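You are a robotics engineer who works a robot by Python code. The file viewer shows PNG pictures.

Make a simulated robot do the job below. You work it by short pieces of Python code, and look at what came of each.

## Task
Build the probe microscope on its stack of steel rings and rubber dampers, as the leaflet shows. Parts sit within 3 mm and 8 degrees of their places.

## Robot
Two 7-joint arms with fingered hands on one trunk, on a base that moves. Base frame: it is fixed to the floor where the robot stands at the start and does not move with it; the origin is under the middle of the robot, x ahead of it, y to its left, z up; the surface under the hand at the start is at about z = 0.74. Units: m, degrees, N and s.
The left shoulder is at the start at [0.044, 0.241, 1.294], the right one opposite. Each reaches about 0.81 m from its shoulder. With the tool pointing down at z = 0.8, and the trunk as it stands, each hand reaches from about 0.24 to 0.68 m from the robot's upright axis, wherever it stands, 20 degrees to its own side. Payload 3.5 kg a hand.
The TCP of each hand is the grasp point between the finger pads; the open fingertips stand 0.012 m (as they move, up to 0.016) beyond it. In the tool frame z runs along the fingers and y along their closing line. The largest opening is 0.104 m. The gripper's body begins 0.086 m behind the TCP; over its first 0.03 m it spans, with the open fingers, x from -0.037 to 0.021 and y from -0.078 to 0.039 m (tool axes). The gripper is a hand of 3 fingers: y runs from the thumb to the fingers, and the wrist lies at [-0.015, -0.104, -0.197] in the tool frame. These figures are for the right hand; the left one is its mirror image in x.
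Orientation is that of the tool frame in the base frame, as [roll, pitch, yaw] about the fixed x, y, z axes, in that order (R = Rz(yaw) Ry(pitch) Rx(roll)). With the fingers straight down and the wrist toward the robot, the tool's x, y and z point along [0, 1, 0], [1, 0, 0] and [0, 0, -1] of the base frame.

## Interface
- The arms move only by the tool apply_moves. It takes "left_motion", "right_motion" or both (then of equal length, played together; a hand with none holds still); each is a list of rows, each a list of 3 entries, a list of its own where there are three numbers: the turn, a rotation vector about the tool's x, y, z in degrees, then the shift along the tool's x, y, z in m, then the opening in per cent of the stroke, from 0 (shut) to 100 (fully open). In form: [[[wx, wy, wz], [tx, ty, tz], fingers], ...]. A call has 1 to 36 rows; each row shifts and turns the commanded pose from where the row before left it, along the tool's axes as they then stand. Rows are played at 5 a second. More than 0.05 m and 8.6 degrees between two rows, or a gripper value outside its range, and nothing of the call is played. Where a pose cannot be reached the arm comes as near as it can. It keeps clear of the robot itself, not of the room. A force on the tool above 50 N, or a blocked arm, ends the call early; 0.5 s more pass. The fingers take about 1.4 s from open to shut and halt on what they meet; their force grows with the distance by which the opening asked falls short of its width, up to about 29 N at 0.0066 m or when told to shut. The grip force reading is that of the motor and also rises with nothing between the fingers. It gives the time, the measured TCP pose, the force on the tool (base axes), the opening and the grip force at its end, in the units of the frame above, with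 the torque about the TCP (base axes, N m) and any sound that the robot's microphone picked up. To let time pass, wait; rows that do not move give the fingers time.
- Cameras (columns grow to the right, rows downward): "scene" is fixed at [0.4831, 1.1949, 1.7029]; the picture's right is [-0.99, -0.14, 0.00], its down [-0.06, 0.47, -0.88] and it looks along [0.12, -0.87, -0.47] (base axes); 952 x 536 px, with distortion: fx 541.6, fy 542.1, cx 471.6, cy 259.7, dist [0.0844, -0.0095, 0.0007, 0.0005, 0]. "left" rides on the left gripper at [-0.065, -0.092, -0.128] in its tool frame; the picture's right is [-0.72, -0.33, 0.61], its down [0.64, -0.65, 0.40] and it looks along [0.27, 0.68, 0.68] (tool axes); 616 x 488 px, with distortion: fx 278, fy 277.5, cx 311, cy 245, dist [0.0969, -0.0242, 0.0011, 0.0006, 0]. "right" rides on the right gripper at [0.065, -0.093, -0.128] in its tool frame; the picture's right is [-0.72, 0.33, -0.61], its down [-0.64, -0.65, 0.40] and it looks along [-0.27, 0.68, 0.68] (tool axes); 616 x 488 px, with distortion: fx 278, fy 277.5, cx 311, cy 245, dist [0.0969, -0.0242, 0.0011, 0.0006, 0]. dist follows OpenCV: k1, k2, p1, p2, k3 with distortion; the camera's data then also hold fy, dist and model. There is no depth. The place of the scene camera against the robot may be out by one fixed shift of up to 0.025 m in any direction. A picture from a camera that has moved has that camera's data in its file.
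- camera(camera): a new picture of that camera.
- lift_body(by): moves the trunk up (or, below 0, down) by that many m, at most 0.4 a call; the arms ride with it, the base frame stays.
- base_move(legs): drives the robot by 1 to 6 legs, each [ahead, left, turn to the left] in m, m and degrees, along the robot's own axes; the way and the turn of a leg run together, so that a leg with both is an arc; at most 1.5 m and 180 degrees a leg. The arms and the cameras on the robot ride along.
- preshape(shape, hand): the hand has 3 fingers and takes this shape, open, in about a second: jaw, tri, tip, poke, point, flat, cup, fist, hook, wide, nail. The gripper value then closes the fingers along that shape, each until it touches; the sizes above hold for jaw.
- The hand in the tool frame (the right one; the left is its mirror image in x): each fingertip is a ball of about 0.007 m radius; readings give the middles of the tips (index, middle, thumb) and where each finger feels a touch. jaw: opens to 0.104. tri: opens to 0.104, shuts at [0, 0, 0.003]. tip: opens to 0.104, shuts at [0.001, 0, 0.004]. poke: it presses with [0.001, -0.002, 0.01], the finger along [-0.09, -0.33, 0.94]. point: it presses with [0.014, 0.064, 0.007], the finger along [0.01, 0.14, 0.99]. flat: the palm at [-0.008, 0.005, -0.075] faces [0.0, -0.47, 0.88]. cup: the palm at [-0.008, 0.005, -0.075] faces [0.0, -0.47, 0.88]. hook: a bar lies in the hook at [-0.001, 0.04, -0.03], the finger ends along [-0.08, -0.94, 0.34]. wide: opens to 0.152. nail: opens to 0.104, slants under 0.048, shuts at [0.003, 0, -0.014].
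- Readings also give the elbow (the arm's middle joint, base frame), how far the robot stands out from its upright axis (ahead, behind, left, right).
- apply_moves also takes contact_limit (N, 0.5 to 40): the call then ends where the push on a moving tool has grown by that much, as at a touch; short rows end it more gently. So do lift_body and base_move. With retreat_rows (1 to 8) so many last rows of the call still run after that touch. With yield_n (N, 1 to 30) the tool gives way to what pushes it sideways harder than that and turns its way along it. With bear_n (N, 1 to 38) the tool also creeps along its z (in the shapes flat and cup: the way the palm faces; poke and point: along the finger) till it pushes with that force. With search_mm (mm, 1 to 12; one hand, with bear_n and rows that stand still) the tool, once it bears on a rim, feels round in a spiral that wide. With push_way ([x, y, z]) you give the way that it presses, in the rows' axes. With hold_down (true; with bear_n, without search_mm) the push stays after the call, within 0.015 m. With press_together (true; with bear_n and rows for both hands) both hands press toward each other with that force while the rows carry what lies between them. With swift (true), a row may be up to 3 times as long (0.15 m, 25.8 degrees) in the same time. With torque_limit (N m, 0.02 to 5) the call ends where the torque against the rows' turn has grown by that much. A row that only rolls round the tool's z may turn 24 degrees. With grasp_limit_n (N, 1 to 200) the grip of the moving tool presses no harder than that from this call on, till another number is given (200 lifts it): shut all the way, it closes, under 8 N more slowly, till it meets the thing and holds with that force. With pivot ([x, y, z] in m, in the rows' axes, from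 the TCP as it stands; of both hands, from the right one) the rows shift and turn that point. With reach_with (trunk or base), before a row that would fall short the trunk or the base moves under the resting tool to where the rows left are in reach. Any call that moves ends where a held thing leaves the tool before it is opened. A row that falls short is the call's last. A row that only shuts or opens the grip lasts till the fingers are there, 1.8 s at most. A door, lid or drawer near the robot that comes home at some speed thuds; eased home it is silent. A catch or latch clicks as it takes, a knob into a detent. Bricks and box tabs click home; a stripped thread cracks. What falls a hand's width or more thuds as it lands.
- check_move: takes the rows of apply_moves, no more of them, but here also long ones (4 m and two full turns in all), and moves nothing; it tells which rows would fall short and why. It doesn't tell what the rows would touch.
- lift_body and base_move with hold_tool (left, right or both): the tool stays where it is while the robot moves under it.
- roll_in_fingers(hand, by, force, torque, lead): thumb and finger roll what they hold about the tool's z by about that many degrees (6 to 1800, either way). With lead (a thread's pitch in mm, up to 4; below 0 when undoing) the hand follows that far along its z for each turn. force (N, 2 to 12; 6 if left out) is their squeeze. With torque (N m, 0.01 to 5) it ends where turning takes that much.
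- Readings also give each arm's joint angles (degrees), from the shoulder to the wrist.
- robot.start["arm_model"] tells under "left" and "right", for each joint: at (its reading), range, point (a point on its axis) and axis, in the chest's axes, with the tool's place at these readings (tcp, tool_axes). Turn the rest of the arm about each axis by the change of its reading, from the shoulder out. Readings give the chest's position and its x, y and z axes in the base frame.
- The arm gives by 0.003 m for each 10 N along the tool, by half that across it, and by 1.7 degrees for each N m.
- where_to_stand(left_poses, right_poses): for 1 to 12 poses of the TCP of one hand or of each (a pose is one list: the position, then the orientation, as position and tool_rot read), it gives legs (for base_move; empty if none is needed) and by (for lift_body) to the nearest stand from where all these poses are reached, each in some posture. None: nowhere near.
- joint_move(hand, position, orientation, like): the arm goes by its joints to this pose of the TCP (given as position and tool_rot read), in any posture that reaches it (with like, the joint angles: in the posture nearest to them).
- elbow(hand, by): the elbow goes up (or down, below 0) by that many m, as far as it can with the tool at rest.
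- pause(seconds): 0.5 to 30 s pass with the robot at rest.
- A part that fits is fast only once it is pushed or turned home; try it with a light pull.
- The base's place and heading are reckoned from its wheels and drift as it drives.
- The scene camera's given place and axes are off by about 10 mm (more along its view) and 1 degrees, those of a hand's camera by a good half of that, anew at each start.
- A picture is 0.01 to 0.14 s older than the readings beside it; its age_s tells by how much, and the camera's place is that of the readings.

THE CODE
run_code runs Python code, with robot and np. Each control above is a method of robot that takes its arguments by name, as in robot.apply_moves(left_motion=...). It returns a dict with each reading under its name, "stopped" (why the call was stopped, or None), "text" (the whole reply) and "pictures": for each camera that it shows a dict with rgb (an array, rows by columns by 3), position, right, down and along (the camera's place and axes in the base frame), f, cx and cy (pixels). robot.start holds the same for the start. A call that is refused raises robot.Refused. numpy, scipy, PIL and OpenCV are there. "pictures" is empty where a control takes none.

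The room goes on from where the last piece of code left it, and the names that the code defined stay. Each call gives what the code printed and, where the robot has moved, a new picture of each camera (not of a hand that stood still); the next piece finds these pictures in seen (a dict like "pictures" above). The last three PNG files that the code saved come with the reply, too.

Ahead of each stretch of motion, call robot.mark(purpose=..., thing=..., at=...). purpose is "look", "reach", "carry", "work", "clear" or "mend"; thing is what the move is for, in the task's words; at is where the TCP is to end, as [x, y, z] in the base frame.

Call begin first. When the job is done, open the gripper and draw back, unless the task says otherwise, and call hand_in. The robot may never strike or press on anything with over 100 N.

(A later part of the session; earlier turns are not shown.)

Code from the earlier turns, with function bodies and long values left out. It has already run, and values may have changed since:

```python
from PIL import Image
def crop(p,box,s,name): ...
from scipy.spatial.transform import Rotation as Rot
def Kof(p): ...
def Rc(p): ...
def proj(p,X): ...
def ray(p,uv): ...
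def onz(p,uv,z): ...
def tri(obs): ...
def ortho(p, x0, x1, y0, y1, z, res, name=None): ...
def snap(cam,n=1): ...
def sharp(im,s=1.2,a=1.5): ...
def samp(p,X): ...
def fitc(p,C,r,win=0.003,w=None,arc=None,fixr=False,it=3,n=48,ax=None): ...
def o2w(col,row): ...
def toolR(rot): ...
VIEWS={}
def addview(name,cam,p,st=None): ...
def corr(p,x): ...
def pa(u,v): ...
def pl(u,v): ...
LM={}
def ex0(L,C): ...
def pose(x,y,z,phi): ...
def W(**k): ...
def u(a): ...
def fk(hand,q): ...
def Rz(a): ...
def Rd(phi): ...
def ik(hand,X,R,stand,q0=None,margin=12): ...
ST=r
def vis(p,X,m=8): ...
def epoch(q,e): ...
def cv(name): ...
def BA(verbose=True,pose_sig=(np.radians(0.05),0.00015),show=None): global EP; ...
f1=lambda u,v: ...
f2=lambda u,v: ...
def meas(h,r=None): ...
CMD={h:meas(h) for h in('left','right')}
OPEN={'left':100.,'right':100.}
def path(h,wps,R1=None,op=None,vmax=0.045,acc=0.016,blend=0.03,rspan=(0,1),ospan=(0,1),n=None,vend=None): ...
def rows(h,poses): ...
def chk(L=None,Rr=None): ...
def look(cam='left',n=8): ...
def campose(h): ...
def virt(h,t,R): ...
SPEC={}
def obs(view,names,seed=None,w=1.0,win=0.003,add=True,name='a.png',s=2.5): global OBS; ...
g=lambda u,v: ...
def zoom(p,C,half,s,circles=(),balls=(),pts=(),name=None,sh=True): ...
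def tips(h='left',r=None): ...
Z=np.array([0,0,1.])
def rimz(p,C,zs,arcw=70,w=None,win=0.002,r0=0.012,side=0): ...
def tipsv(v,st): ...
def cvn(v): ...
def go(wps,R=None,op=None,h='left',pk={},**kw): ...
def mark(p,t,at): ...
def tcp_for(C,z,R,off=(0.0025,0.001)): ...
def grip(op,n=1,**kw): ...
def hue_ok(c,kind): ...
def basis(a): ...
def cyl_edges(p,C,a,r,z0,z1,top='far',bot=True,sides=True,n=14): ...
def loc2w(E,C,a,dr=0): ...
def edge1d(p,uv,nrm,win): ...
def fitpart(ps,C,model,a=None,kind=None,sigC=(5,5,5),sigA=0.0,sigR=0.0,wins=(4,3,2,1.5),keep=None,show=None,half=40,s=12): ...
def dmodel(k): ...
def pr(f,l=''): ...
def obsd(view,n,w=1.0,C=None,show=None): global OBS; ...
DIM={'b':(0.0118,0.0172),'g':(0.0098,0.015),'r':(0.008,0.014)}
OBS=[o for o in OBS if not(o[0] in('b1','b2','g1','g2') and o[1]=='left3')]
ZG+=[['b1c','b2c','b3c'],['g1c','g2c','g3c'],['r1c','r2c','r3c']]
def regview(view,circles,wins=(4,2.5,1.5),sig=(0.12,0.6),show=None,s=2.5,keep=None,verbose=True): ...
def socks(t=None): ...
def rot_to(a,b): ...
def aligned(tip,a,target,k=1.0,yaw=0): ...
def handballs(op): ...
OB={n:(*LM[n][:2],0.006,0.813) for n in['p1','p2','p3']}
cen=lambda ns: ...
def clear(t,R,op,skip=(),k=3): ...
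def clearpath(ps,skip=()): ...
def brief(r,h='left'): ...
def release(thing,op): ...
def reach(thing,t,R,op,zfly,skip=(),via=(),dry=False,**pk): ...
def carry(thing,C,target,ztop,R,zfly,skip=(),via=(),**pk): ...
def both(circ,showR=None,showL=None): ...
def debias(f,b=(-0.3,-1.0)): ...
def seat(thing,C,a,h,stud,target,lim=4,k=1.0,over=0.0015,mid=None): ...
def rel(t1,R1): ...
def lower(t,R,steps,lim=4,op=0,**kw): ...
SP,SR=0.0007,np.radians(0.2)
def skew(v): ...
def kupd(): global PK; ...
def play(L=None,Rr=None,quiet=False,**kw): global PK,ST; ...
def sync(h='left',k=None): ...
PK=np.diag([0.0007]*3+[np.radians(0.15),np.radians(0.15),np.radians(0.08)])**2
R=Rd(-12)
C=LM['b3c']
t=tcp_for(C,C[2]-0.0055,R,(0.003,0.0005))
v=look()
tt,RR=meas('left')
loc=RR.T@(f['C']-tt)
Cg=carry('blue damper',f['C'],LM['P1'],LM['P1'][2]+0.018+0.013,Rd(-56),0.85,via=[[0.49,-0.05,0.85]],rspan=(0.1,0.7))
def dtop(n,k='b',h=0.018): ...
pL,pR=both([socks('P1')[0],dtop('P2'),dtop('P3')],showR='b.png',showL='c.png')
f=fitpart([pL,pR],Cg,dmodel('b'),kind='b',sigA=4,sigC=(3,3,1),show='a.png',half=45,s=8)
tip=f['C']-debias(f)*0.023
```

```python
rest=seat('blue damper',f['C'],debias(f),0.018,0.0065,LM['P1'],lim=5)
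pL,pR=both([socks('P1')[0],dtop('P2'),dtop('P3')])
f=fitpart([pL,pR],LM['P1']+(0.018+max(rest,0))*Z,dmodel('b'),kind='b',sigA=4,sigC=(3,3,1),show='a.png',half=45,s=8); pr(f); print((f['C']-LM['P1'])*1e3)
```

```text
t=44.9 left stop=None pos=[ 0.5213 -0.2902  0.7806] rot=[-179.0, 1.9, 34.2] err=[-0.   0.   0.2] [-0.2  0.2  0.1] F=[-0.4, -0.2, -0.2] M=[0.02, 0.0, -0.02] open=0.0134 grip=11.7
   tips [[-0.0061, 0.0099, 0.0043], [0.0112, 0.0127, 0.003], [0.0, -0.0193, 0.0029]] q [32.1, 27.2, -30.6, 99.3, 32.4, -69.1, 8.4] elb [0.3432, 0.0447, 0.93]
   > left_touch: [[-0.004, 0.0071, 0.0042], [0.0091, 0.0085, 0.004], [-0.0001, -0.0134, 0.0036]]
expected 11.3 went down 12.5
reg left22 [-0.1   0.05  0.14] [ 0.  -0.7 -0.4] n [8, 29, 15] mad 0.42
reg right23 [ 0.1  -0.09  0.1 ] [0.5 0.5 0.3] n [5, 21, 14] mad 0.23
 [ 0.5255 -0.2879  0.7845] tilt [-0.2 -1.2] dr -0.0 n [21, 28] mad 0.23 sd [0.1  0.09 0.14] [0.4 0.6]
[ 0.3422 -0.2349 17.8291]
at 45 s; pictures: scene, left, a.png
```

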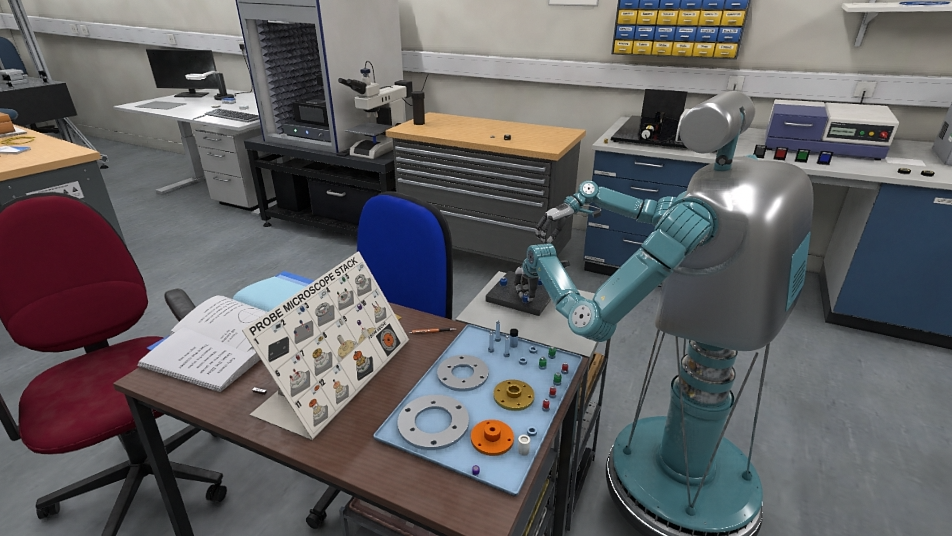

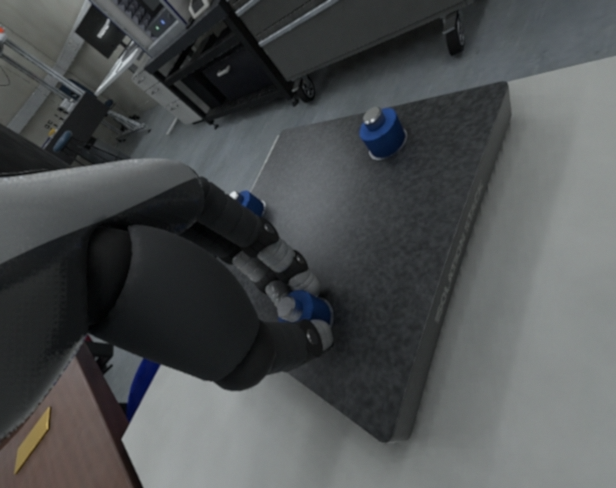

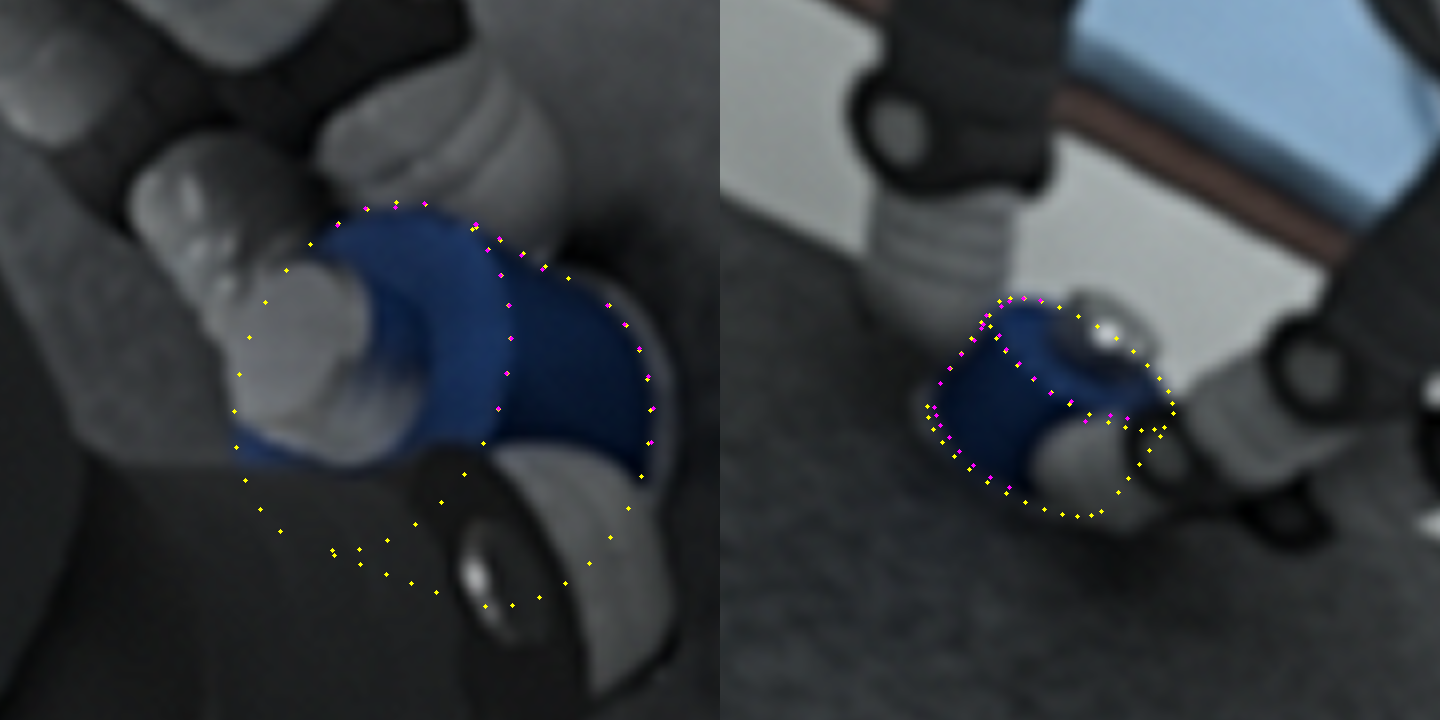

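```python
OB['d1']=(*LM['P1'][:2],0.012,0.79)
BA(pose_sig=(np.radians(0.2),0.0007),verbose=False)
for key,ro,ri,vs in(('S',0.068,0.029,['left','left5','left11','left18','left19','right']),('B',0.084,0.043,['left','left18','left19','scene']),('Y',0.052,None,['left','left18','left19'])):
    C=cen([key+'i1',key+'i2',key+'i3']); print(key,C,'hole R',np.mean([np.linalg.norm(LM[key+'o'+i]-C) for i in'123']).round(4),np.mean([np.linalg.norm(LM[key+'i'+i]-C) for i in'123']).round(4))
    for vv in vs:
        p=cv(vv); az=np.degrees(np.arctan2(*(p['position']-C)[1::-1]))
        f=fitc(p,C,ro,0.003,w=(-1,0,0.6) if key!='Y' else (-1,-1,1),n=90); s=f'  {vv} outer {f["r"]*1e3:.1f} d {((f["C"]-C)*1e3).round(1)} n{f["n"]}'
        if ri:
            h=fitc(p,C,ri,0.003,w=(1,0,-0.6),n=60); s+=f' inner {h["r"]*1e3:.1f}' if h else ''
        print(s)
C=cen(['Si1','Si2','Si3']); p=cv('left19'); az=np.arctan2(*(p['position']-C)[1::-1]); E=C+0.068*np.array([np.cos(az),np.sin(az),0])
a=zoom(p,E,35,11,circles=[(C,0.068),(C-0.008*Z,0.068,(255,0,0)),(C-0.010*Z,0.068,(0,255,0))])
C=cen(['Bi1','Bi2','Bi3']); E=C+0.084*np.array([np.cos(az+.5),np.sin(az+.5),0]); b_=zoom(p,E,35,11,circles=[(C,0.084),(C-0.008*Z,0.084,(255,0,0)),(C-0.010*Z,0.084,(0,255,0))])
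Image.fromarray(np.hstack([a,b_])).save('a.png')
C=cen(['Si1','Si2','Si3']); p=cv('left5'); az=np.arctan2(*(p['position']-C)[1::-1]); E=C+0.068*np.array([np.cos(az),np.sin(az),0])
aa=az+np.linspace(-.5,.5,25); U=np.c_[np.cos(aa),np.sin(aa),0*aa]
zoom(p,E,35,14,pts=np.vstack([C+0.068*U-d*Z for d in(0,0.008,0.01)]),name='b.png');
```

```text
S [0.6721 0.0741 0.7553] hole R 0.057 0.041
  left outer 69.2 d [0.4 0.2 0. ] n90 inner 29.9
  left5 outer 70.4 d [2.  1.3 0. ] n40 inner 28.0
  left11 outer 69.8 d [1.4 0.5 0. ] n39 inner 28.9
  left18 outer 69.0 d [-0.4  0.3  0. ] n90 inner 29.4
  left19 outer 68.5 d [-1.4  0.9  0. ] n63 inner 29.8
  right outer 69.3 d [0.3 0.3 0. ] n90 inner 29.8
B [0.712  0.2585 0.7554] hole R 0.072 0.057
  left outer 85.1 d [0.4 0.2 0. ] n66 inner 43.5
  left18 outer 85.0 d [ 0.4 -0.   0. ] n65 inner 42.4
  left19 outer 83.9 d [-1.5 -0.6  0. ] n51 inner 43.9
  scene outer 84.9 d [ 0.1 -0.3  0. ] n90 inner 44.4
Y [0.5291 0.1399 0.7552] hole R 0.0412 0.04
  left outer 52.0 d [-0.5 -0.3  0. ] n90
  left18 outer 52.0 d [-0.3  0.1  0. ] n90
  left19 outer 51.8 d [-0.3  0.2  0. ] n90
at 45 s; pictures: a.png, b.png
```

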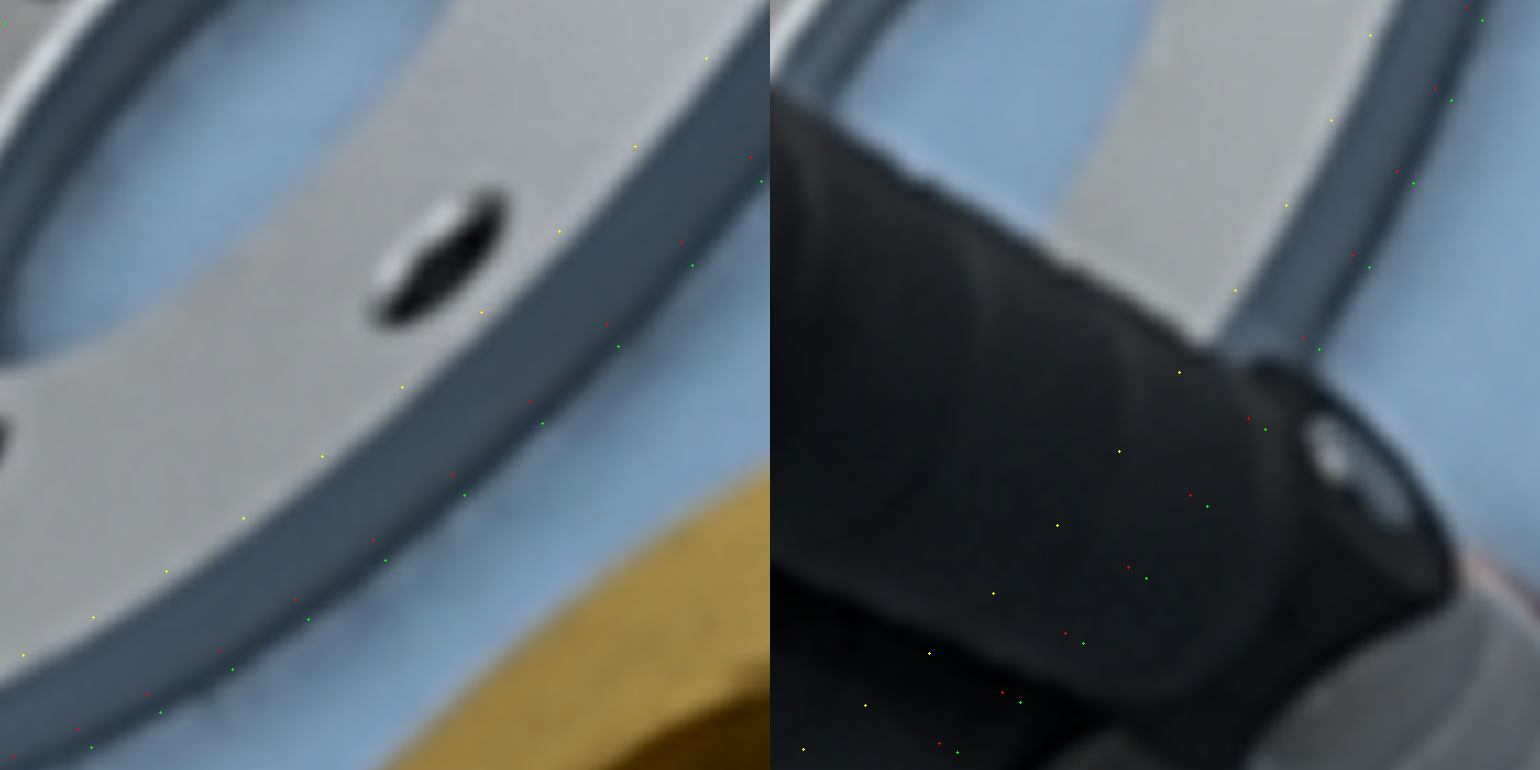

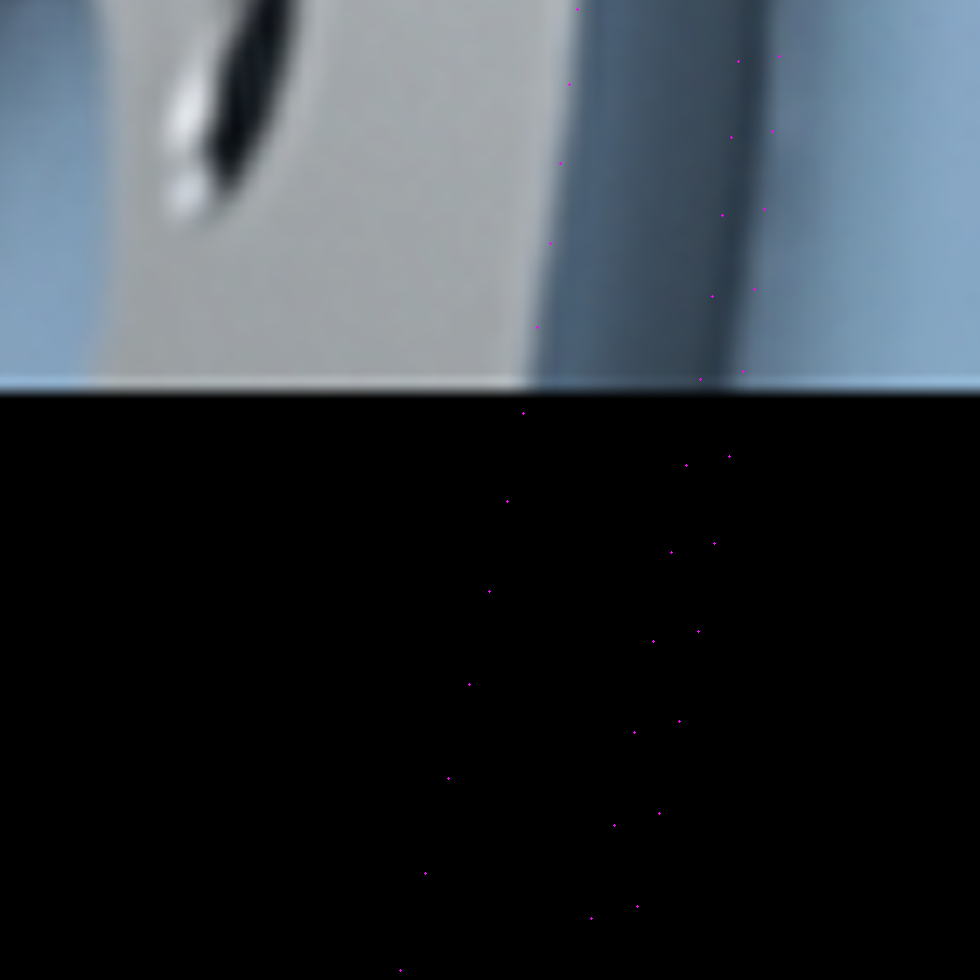

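```python
def ringang(key,s='o'):
    C=cen([key+'i1',key+'i2',key+'i3',key+'o1',key+'o2',key+'o3']); a=[np.arctan2(*(LM[key+k+i]-C)[1::-1])+(np.pi/3 if k=='i' else 0) for k in'oi' for i in'123']
    return C,np.degrees(np.angle(np.mean(np.exp(3j*np.array(a))))/3)
PC=cen(['P1','P2','P3']); PA=np.degrees(np.angle(np.mean([np.exp(3j*np.arctan2(*(LM[n]-PC)[1::-1])) for n in['P1','P2','P3']]))/3)
print(PC,PA,[ringang(k) for k in'BSY'])
BC,BAng=ringang('B'); ph=52; R=Rd(ph); tg=BC-0.0645*np.r_[u(ph),0]-R@[0.002,0,0]; tg[2]=0.757
print(clear(tg,R,56,['B']))
release('blue damper',42)
t=tg.copy(); t[2]=0.80
ps=reach('large steel ring',t,R,56,0.865,skip=['B'],via=[[0.55,-0.05,0.865]],rspan=(0.1,0.95),dry=True)
```

```text
[ 0.5394 -0.358   0.766 ] -18.639497065103605 [(array([0.712 , 0.2584, 0.7554]), np.float64(-17.32376312674681)), (array([0.672 , 0.0741, 0.7553]), np.float64(42.76617945340864)), (array([0.5291, 0.1399, 0.7552]), np.float64(51.80451525623079))]
[(26.9, 'S'), (63.3, 'Y'), (69.7, 'O')]
20 rows, clearance [(9.3, 'd1'), (40.9, 'p1'), (41.2, 'p2'), (46.3, 'p3')]
every row is in reach
left fingertips at the last pose, as now bent (base frame): [[0.696, 0.226, 0.796], [0.683, 0.236, 0.796], [0.655, 0.183, 0.797]]
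at 46 s; pictures: scene, left
```

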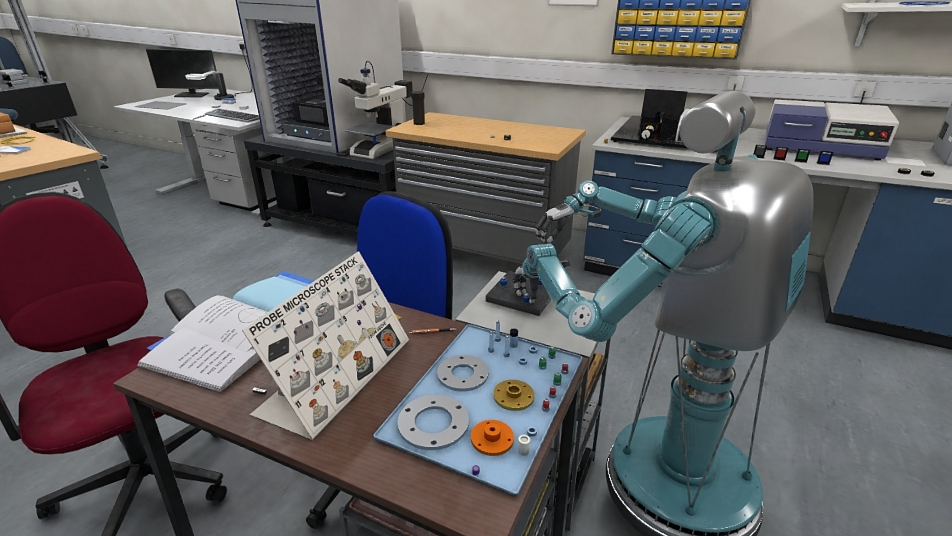

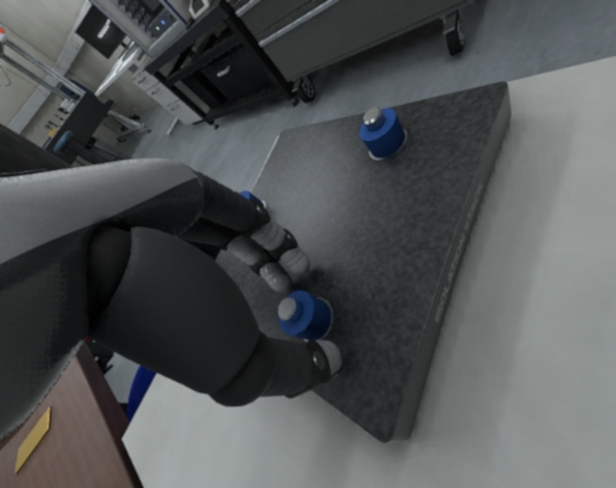

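```python
r=reach('large steel ring',t,R,56,0.865,skip=['B'],via=[[0.55,-0.05,0.865]],rspan=(0.1,0.95))
v=look(n=12); print(v)
obs(v,[n for n in['Bo1','Bo2','Bo3','Bi1','Bi2','Bi3','So1','Si1','Si2'] if vis(cv(v),LM[n])],win=0.003,add=False)
```

```text
20 rows, clearance [(9.3, 'd1'), (40.9, 'p1'), (41.2, 'p2'), (46.3, 'p3')]
t=50.6 left stop=None pos=[0.6749 0.2065 0.7992] rot=[-180.0, -0.1, 141.9] err=[ 1.1  0.2 -0.8] [ 0.1  0.1 -0.1] F=[0.2, 1.7, 0.6] M=[0.02, 0.02, -0.01] open=0.0573 grip=0.1
   tips [[-0.006, 0.0362, 0.0036], [0.0108, 0.0362, 0.0041], [-0.0005, -0.0372, 0.0027]] q [14.5, 45.9, 16.7, 79.4, 8.9, -82.5, 62.6] elb [0.321, 0.1689, 0.9698]
left24
Bo1 left24 [0.7801 0.24   0.7554] d [-0.6  3.4] dia 11.96 mad 0.15 45
Bo2 no fit
Bo3 left24 [0.6607 0.2121 0.7554] d [1.6 2.7] dia 10.16 mad 0.22 30
Bi1 left24 [0.7533 0.2998 0.7554] d [-0.6  2.9] dia 9.14 mad 0.18 44
Bi2 left24 [0.7245 0.2059 0.7554] d [-0.3  2.8] dia 10.72 mad 0.13 47
Bi3 left24 [0.6578 0.2786 0.7554] d [0.5 2.9] dia 9.93 mad 0.21 45
So1 left24 [0.7136 0.1168 0.7553] d [-0.2  3.9] dia 12.52 mad 0.03 48
Si2 left24 [0.6632 0.1181 0.7553] d [0.3 4. ] dia 9.46 mad 0.17 46
at 51 s; pictures: scene, left, a.png
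```

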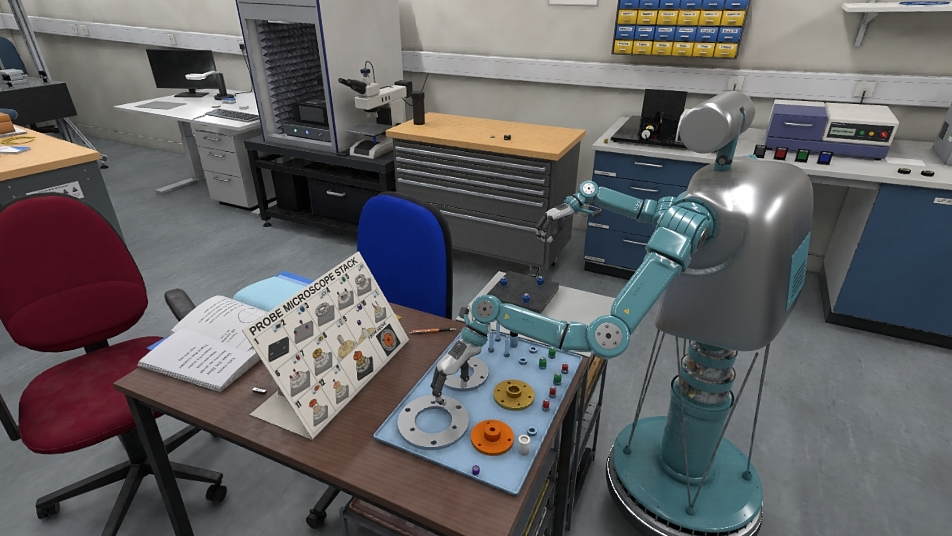

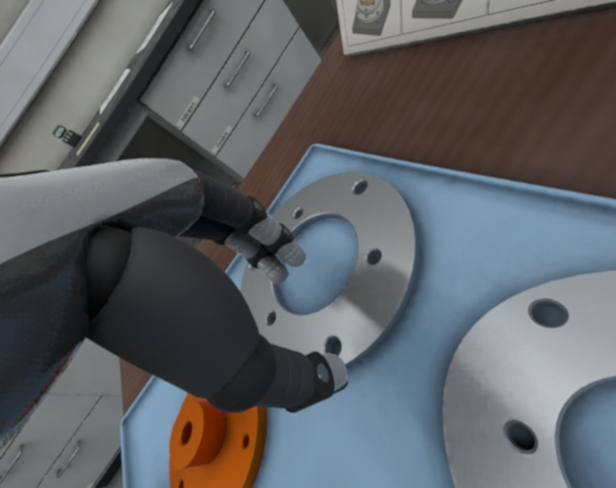

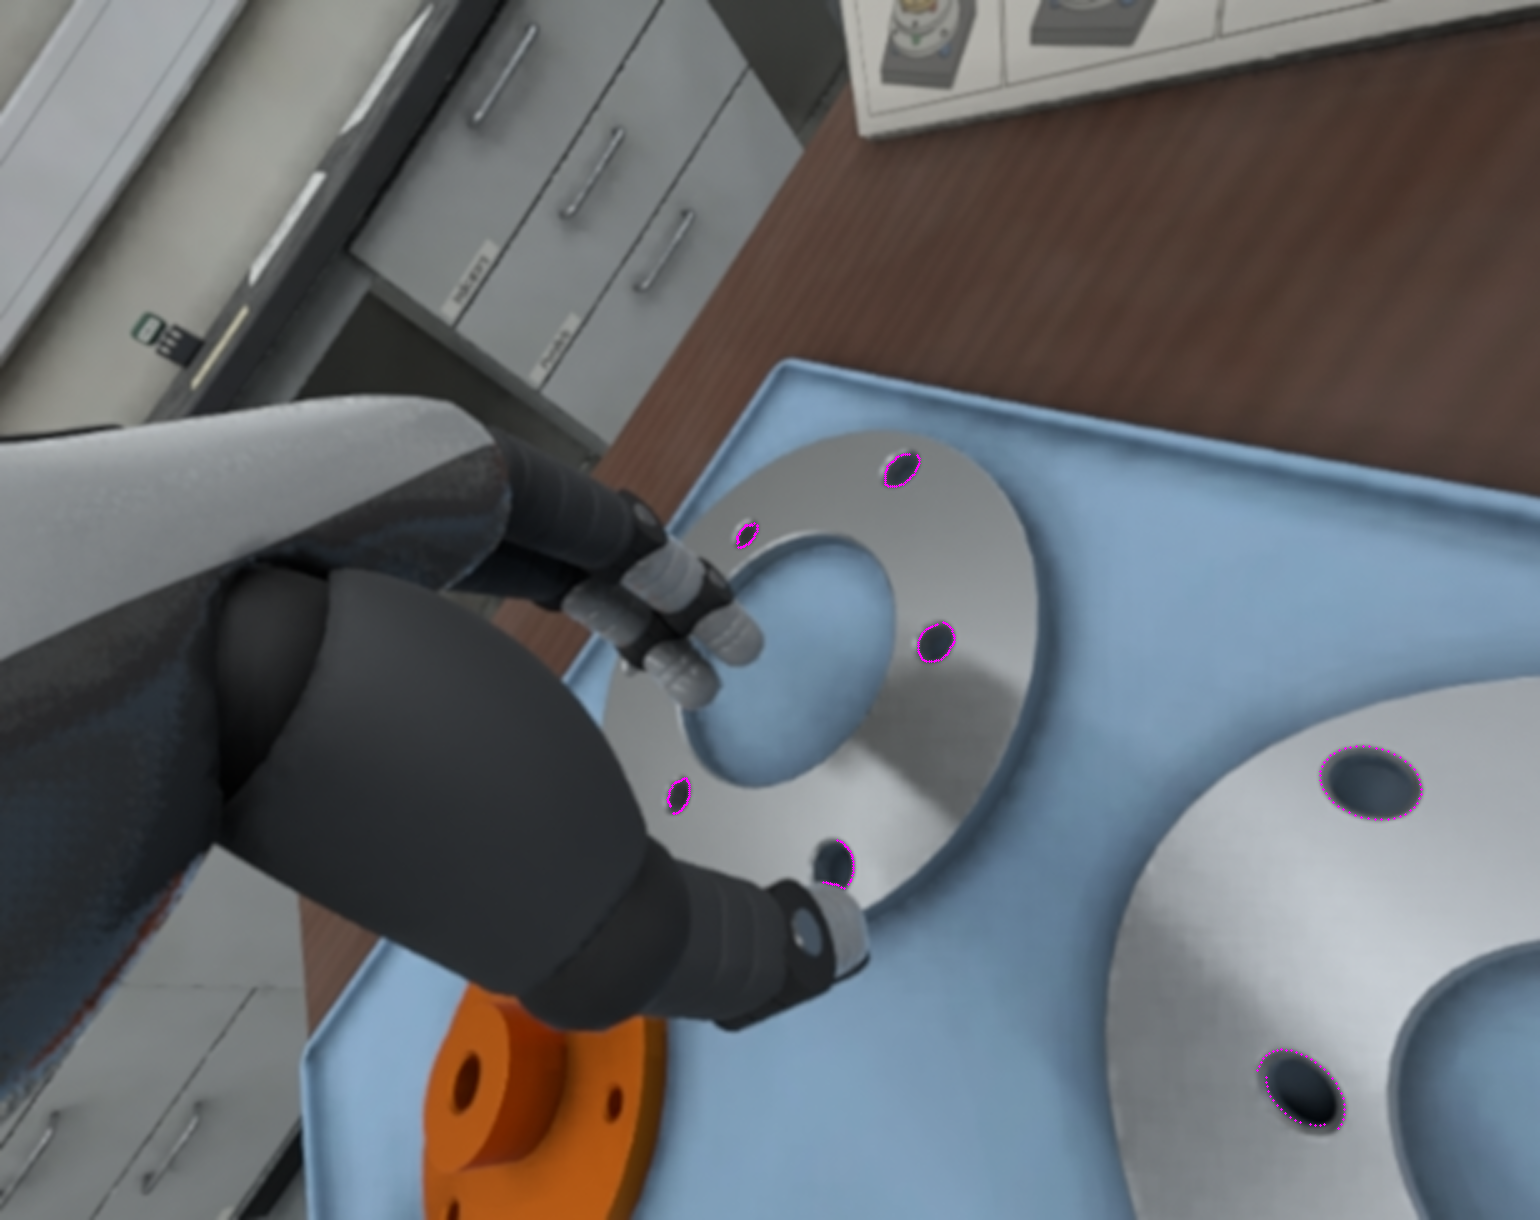

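```python
SPEC['Oc']=(0.0055,(1,1,1))
obs(v,['Bo1','Bi1','Bi2','Bi3','So1','Si2'],win=0.003,w=0.6,name=None)
obs(v,['O1','Oc'],seed={'O1':g(614,1103),'Oc':g(467,1082)},win=0.002,w=0.6,name=None)
for key,ro,vs in(('S',0.069,['left','left18','right','scene']),('B',0.085,['left','left18','scene',v]),('Y',0.052,['left','left18','left19','scene'])):
    C=ringang(key)[0]
    for vv in vs:
        f=fitc(cv(vv),C+([0,0.003,0] if vv==v else 0),ro,0.003,w=(-1,0,0.6) if key!='Y' else (-1,-1,1),n=90); OBS.append((key+'c',vv,f['uv'],0.8))
    ZG['BSY'.index(key)].append(key+'c')
BA(pose_sig=(np.radians(0.2),0.0007),show=['P1','Bc','Sc','Yc','Oc','O1'])
```

```text
Bo1 left24 [0.7801 0.24   0.7554] d [-0.6  3.4] dia 11.96 mad 0.15 45
Bi1 left24 [0.7533 0.2998 0.7554] d [-0.6  2.9] dia 9.14 mad 0.18 44
Bi2 left24 [0.7245 0.2059 0.7554] d [-0.3  2.8] dia 10.72 mad 0.13 47
Bi3 left24 [0.6578 0.2786 0.7554] d [0.5 2.9] dia 9.93 mad 0.21 45
So1 left24 [0.7136 0.1168 0.7553] d [-0.2  3.9] dia 12.52 mad 0.03 48
Si2 left24 [0.6632 0.1181 0.7553] d [0.3 4. ] dia 9.46 mad 0.17 46
O1 left24 [0.5811 0.2544 0.7556] d [0.2 3.3] dia 6.33 mad 0.08 42
Oc left24 [0.567  0.2914 0.7758] d [0.8 3.1] dia 11.88 mad 0.16 43
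scene [0.1  0.85 0.44] [ 12.4   3.9 -18.7] sd [0.1  0.11 0.11] [3.2 3.7 3.4]
left [-0.05  0.    0.58] [ 6.   0.2 13.5] sd [0.09 0.1  0.09] [1.5 1.2 1.7]
right [-0.04  0.25  0.45] [ 3.   0.2 -1.8] sd [0.15 0.16 0.13] [2.  1.4 1.6]
EP [-0.     -0.0001  0.0002] cost 78.0650457705476 198
left 42 med 0.11 bad [('k', 1.2)] [-0.05  0.06 -0.07][-0.2 -0.3 -0. ]
left1 11 med 0.24 bad [] [-0.01  0.09  0.11][-0.5  0.4 -0.1]
left11 8 med 0.08 bad [('Si1', 1.3)] [-0.02 -0.02  0.01][ 0.7 -0.8 -0.2]
left18 22 med 0.17 bad [] [ 0.08  0.06 -0.05][-0.2  0.2  1.3]
left19 9 med 0.22 bad [('Yi1', 1.3)] [ 0.11 -0.06 -0.02][ 0.1  0.4 -0.3]
left2 6 med 0.29 bad [] [-0.04 -0.07  0.15][ 0. -0.  0.]
left24 9 med 0.07 bad [] [ 0.   -0.05  0.06][ 0.  -0.1 -1. ]
left3 12 med 0.1 bad [('p2', 1.1)] [-0.04 -0.06 -0.03][-0.4 -0.4 -0.2]
left5 9 med 0.1 bad [] [-0.05  0.05 -0.05][0.7 0.7 0.5]
right 19 med 0.14 bad [] [-0.07  0.08  0.04][ 0.1 -0.  -0.4]
right1 2 med 0.02 bad [] [ 0.04 -0.04 -0.03][0.  0.1 0. ]
right2 1 med 0.01 bad [] [-0.03 -0.05 -0.06][ 0.1 -0.1  0. ]
right4 4 med 0.06 bad [] [0.05 0.06 0.13][-0.1  0.1  0.4]
scene 41 med 0.18 bad [] 
scene1 3 med 0.04 bad [] 
P1 [ 0.525  -0.2862  0.7646] [0.7 0.7 2.4]
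Bc [0.7111 0.2607 0.7539] [0.8 0.8 2.4]
Sc [0.6712 0.0763 0.7538] [0.7 0.6 2.4]
Yc [0.5276 0.1416 0.7539] [0.6 0.5 2.4]
Oc [0.5649 0.2901 0.7745] [0.7 0.7 2.4]
O1 [0.5794 0.2528 0.7544] [0.7 0.7 2.4]
at 51 s; pictures: none, as the robot has not moved
```

```python
BC,BAng=ringang('B'); R=Rd(52); tg=BC-0.0635*np.r_[u(52),0]-R@[0.002,0,0]; tg[2]=0.756; mark('reach','large steel ring',tg)
ps=path('left',[[tg[0],tg[1],0.78],[tg[0],tg[1],0.7655]],R,55,vmax=0.02,acc=0.01); r=play(ps)
r=play([(np.r_[tg[:2],z],R,55) for z in np.arange(0.763,0.7515,-0.0015)],contact_limit=2.0)
v=look(); zoom(cv(v),meas('left')[0],110,5,circles=[(BC,0.085),(BC,0.044)],balls=[(t,0.007) for t in tips()],name='a.png');
```

```text
t=51.9 left stop=None pos=[0.6725 0.2103 0.766 ] rot=[-180.0, -0.1, 141.9] err=[-0.6  1.   0.5] [ 0.1  0.1 -0.1] F=[-1.4, 0.4, -1.1] M=[-0.01, 0.01, 0.0] open=0.0571 grip=0.0
   tips [[-0.0061, 0.0351, 0.0034], [0.0108, 0.0362, 0.0041], [-0.0005, -0.0372, 0.0027]] q [14.0, 43.8, 15.8, 75.1, 7.2, -77.0, 63.5] elb [0.3155, 0.1632, 0.9597]
t=53.9 left stop=stopped in row 8 (left hand): the force on the tool changed by as much as was asked; the commanded pose now lies on the row's line, as far along as the tool got pos=[0.6733 0.2095 0.7561] rot=[-180.0, -0.1, 141.9] err=[0.2 0.2 3.6] [ 0.1  0.1 -0.1] F=[0.2, 0.1, 0.3] M=[0.08, 0.0, -0.01] open=0.0571 grip=0.0
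   tips [[-0.0061, 0.0351, 0.0034], [0.0108, 0.0362, 0.0041], [-0.0005, -0.0372, 0.0027]] q [14.5, 43.2, 15.1, 73.5, 6.5, -75.6, 63.8] elb [0.318, 0.1593, 0.963]
   > left_touch: [-, [0.0062, 0.0353, 0.0117], -]
at 54 s; pictures: scene, left, a.png
```

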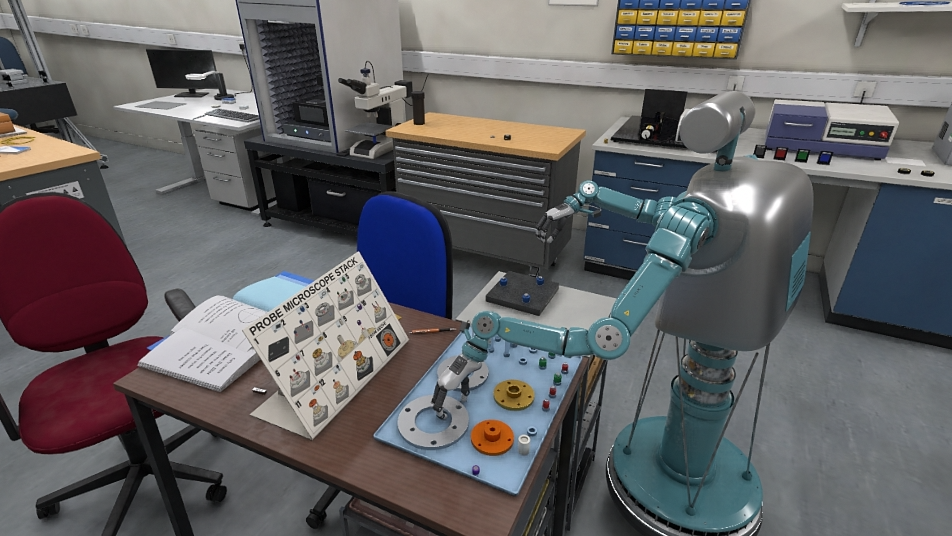

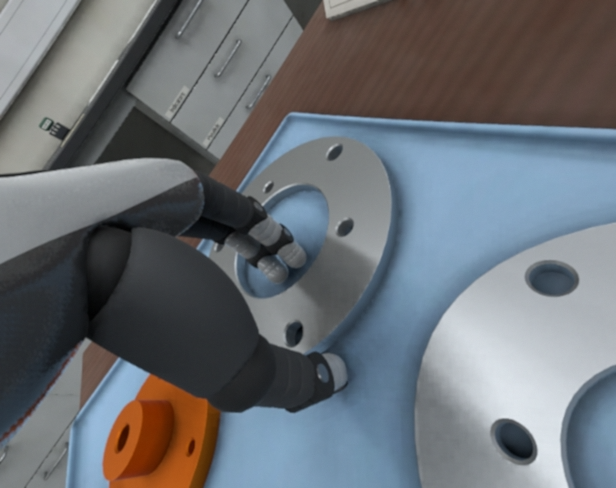

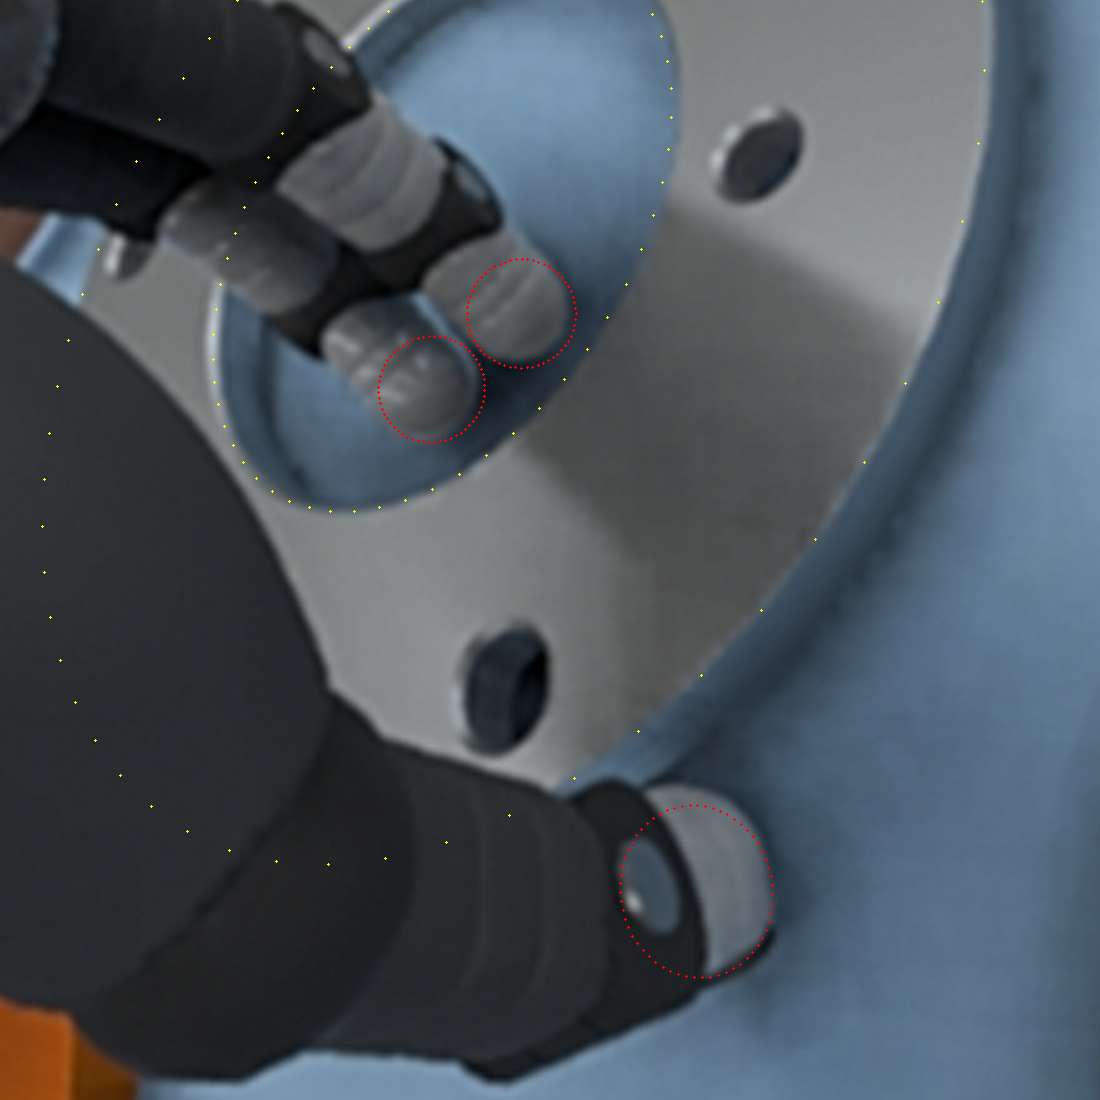

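```python
r=grip(0,n=2,grasp_limit_n=200)
t0,R0=CMD['left']; mark('carry','large steel ring',PC+[-0.023,0.06,0.03])
r=play([(t0+Z*d,R0,0) for d in(0.0015,0.0035,0.006,0.008,0.008,0.008)])
v=look(); zoom(cv(v),meas('left')[0],160,3.5,circles=[(BC+0.008*Z,0.085),(BC+0.008*Z,0.044),(BC,0.085,(0,255,0))],name='a.png');
```

```text
t=55.6 left stop=None pos=[0.6731 0.2092 0.7557] rot=[-179.9, -0.1, 141.9] err=[-0.2 -0.3 -0.4] [-0.   0.1 -0.1] F=[-0.5, -0.8, -0.5] M=[0.01, -0.01, -0.03] open=0.0334 grip=29.0
   tips [[-0.0057, 0.0232, 0.0032], [0.0113, 0.024, 0.0033], [-0.0008, -0.0265, 0.003]] q [14.5, 43.2, 15.1, 73.5, 6.6, -75.5, 63.8] elb [0.318, 0.1593, 0.963]
   > left_mean force: [-0.01, 0.03, 0.4]
   > left_touch: [[-0.0068, 0.0175, 0.0026], [0.0121, 0.0202, 0.0035], [-0.0007, -0.0214, 0.0035]]
t=57.4 left stop=stopped in row 6 (left hand): the held thing left the tool; the commanded pose is now the measured one pos=[0.6744 0.2101 0.7666] rot=[179.8, 0.2, 142.0] err=[1.2 0.7 2.7] [ 0.  -0.3  0. ] F=[0.9, -0.4, 2.0] M=[-0.02, -0.04, 0.04] open=0.0041 grip=0.2
   tips [[-0.0057, 0.0115, 0.0044], [0.0107, 0.0106, 0.0041], [-0.0004, -0.0103, 0.0029]] q [14.4, 43.7, 15.7, 75.0, 6.8, -76.9, 63.6] elb [0.3172, 0.1628, 0.9671]
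   > left_mean force: [-0.32, 0.31, -1.29]
   > left_touch: [[-0.0107, 0.0124, 0.0134], -, -]
at 57 s; pictures: scene, left, a.png
```

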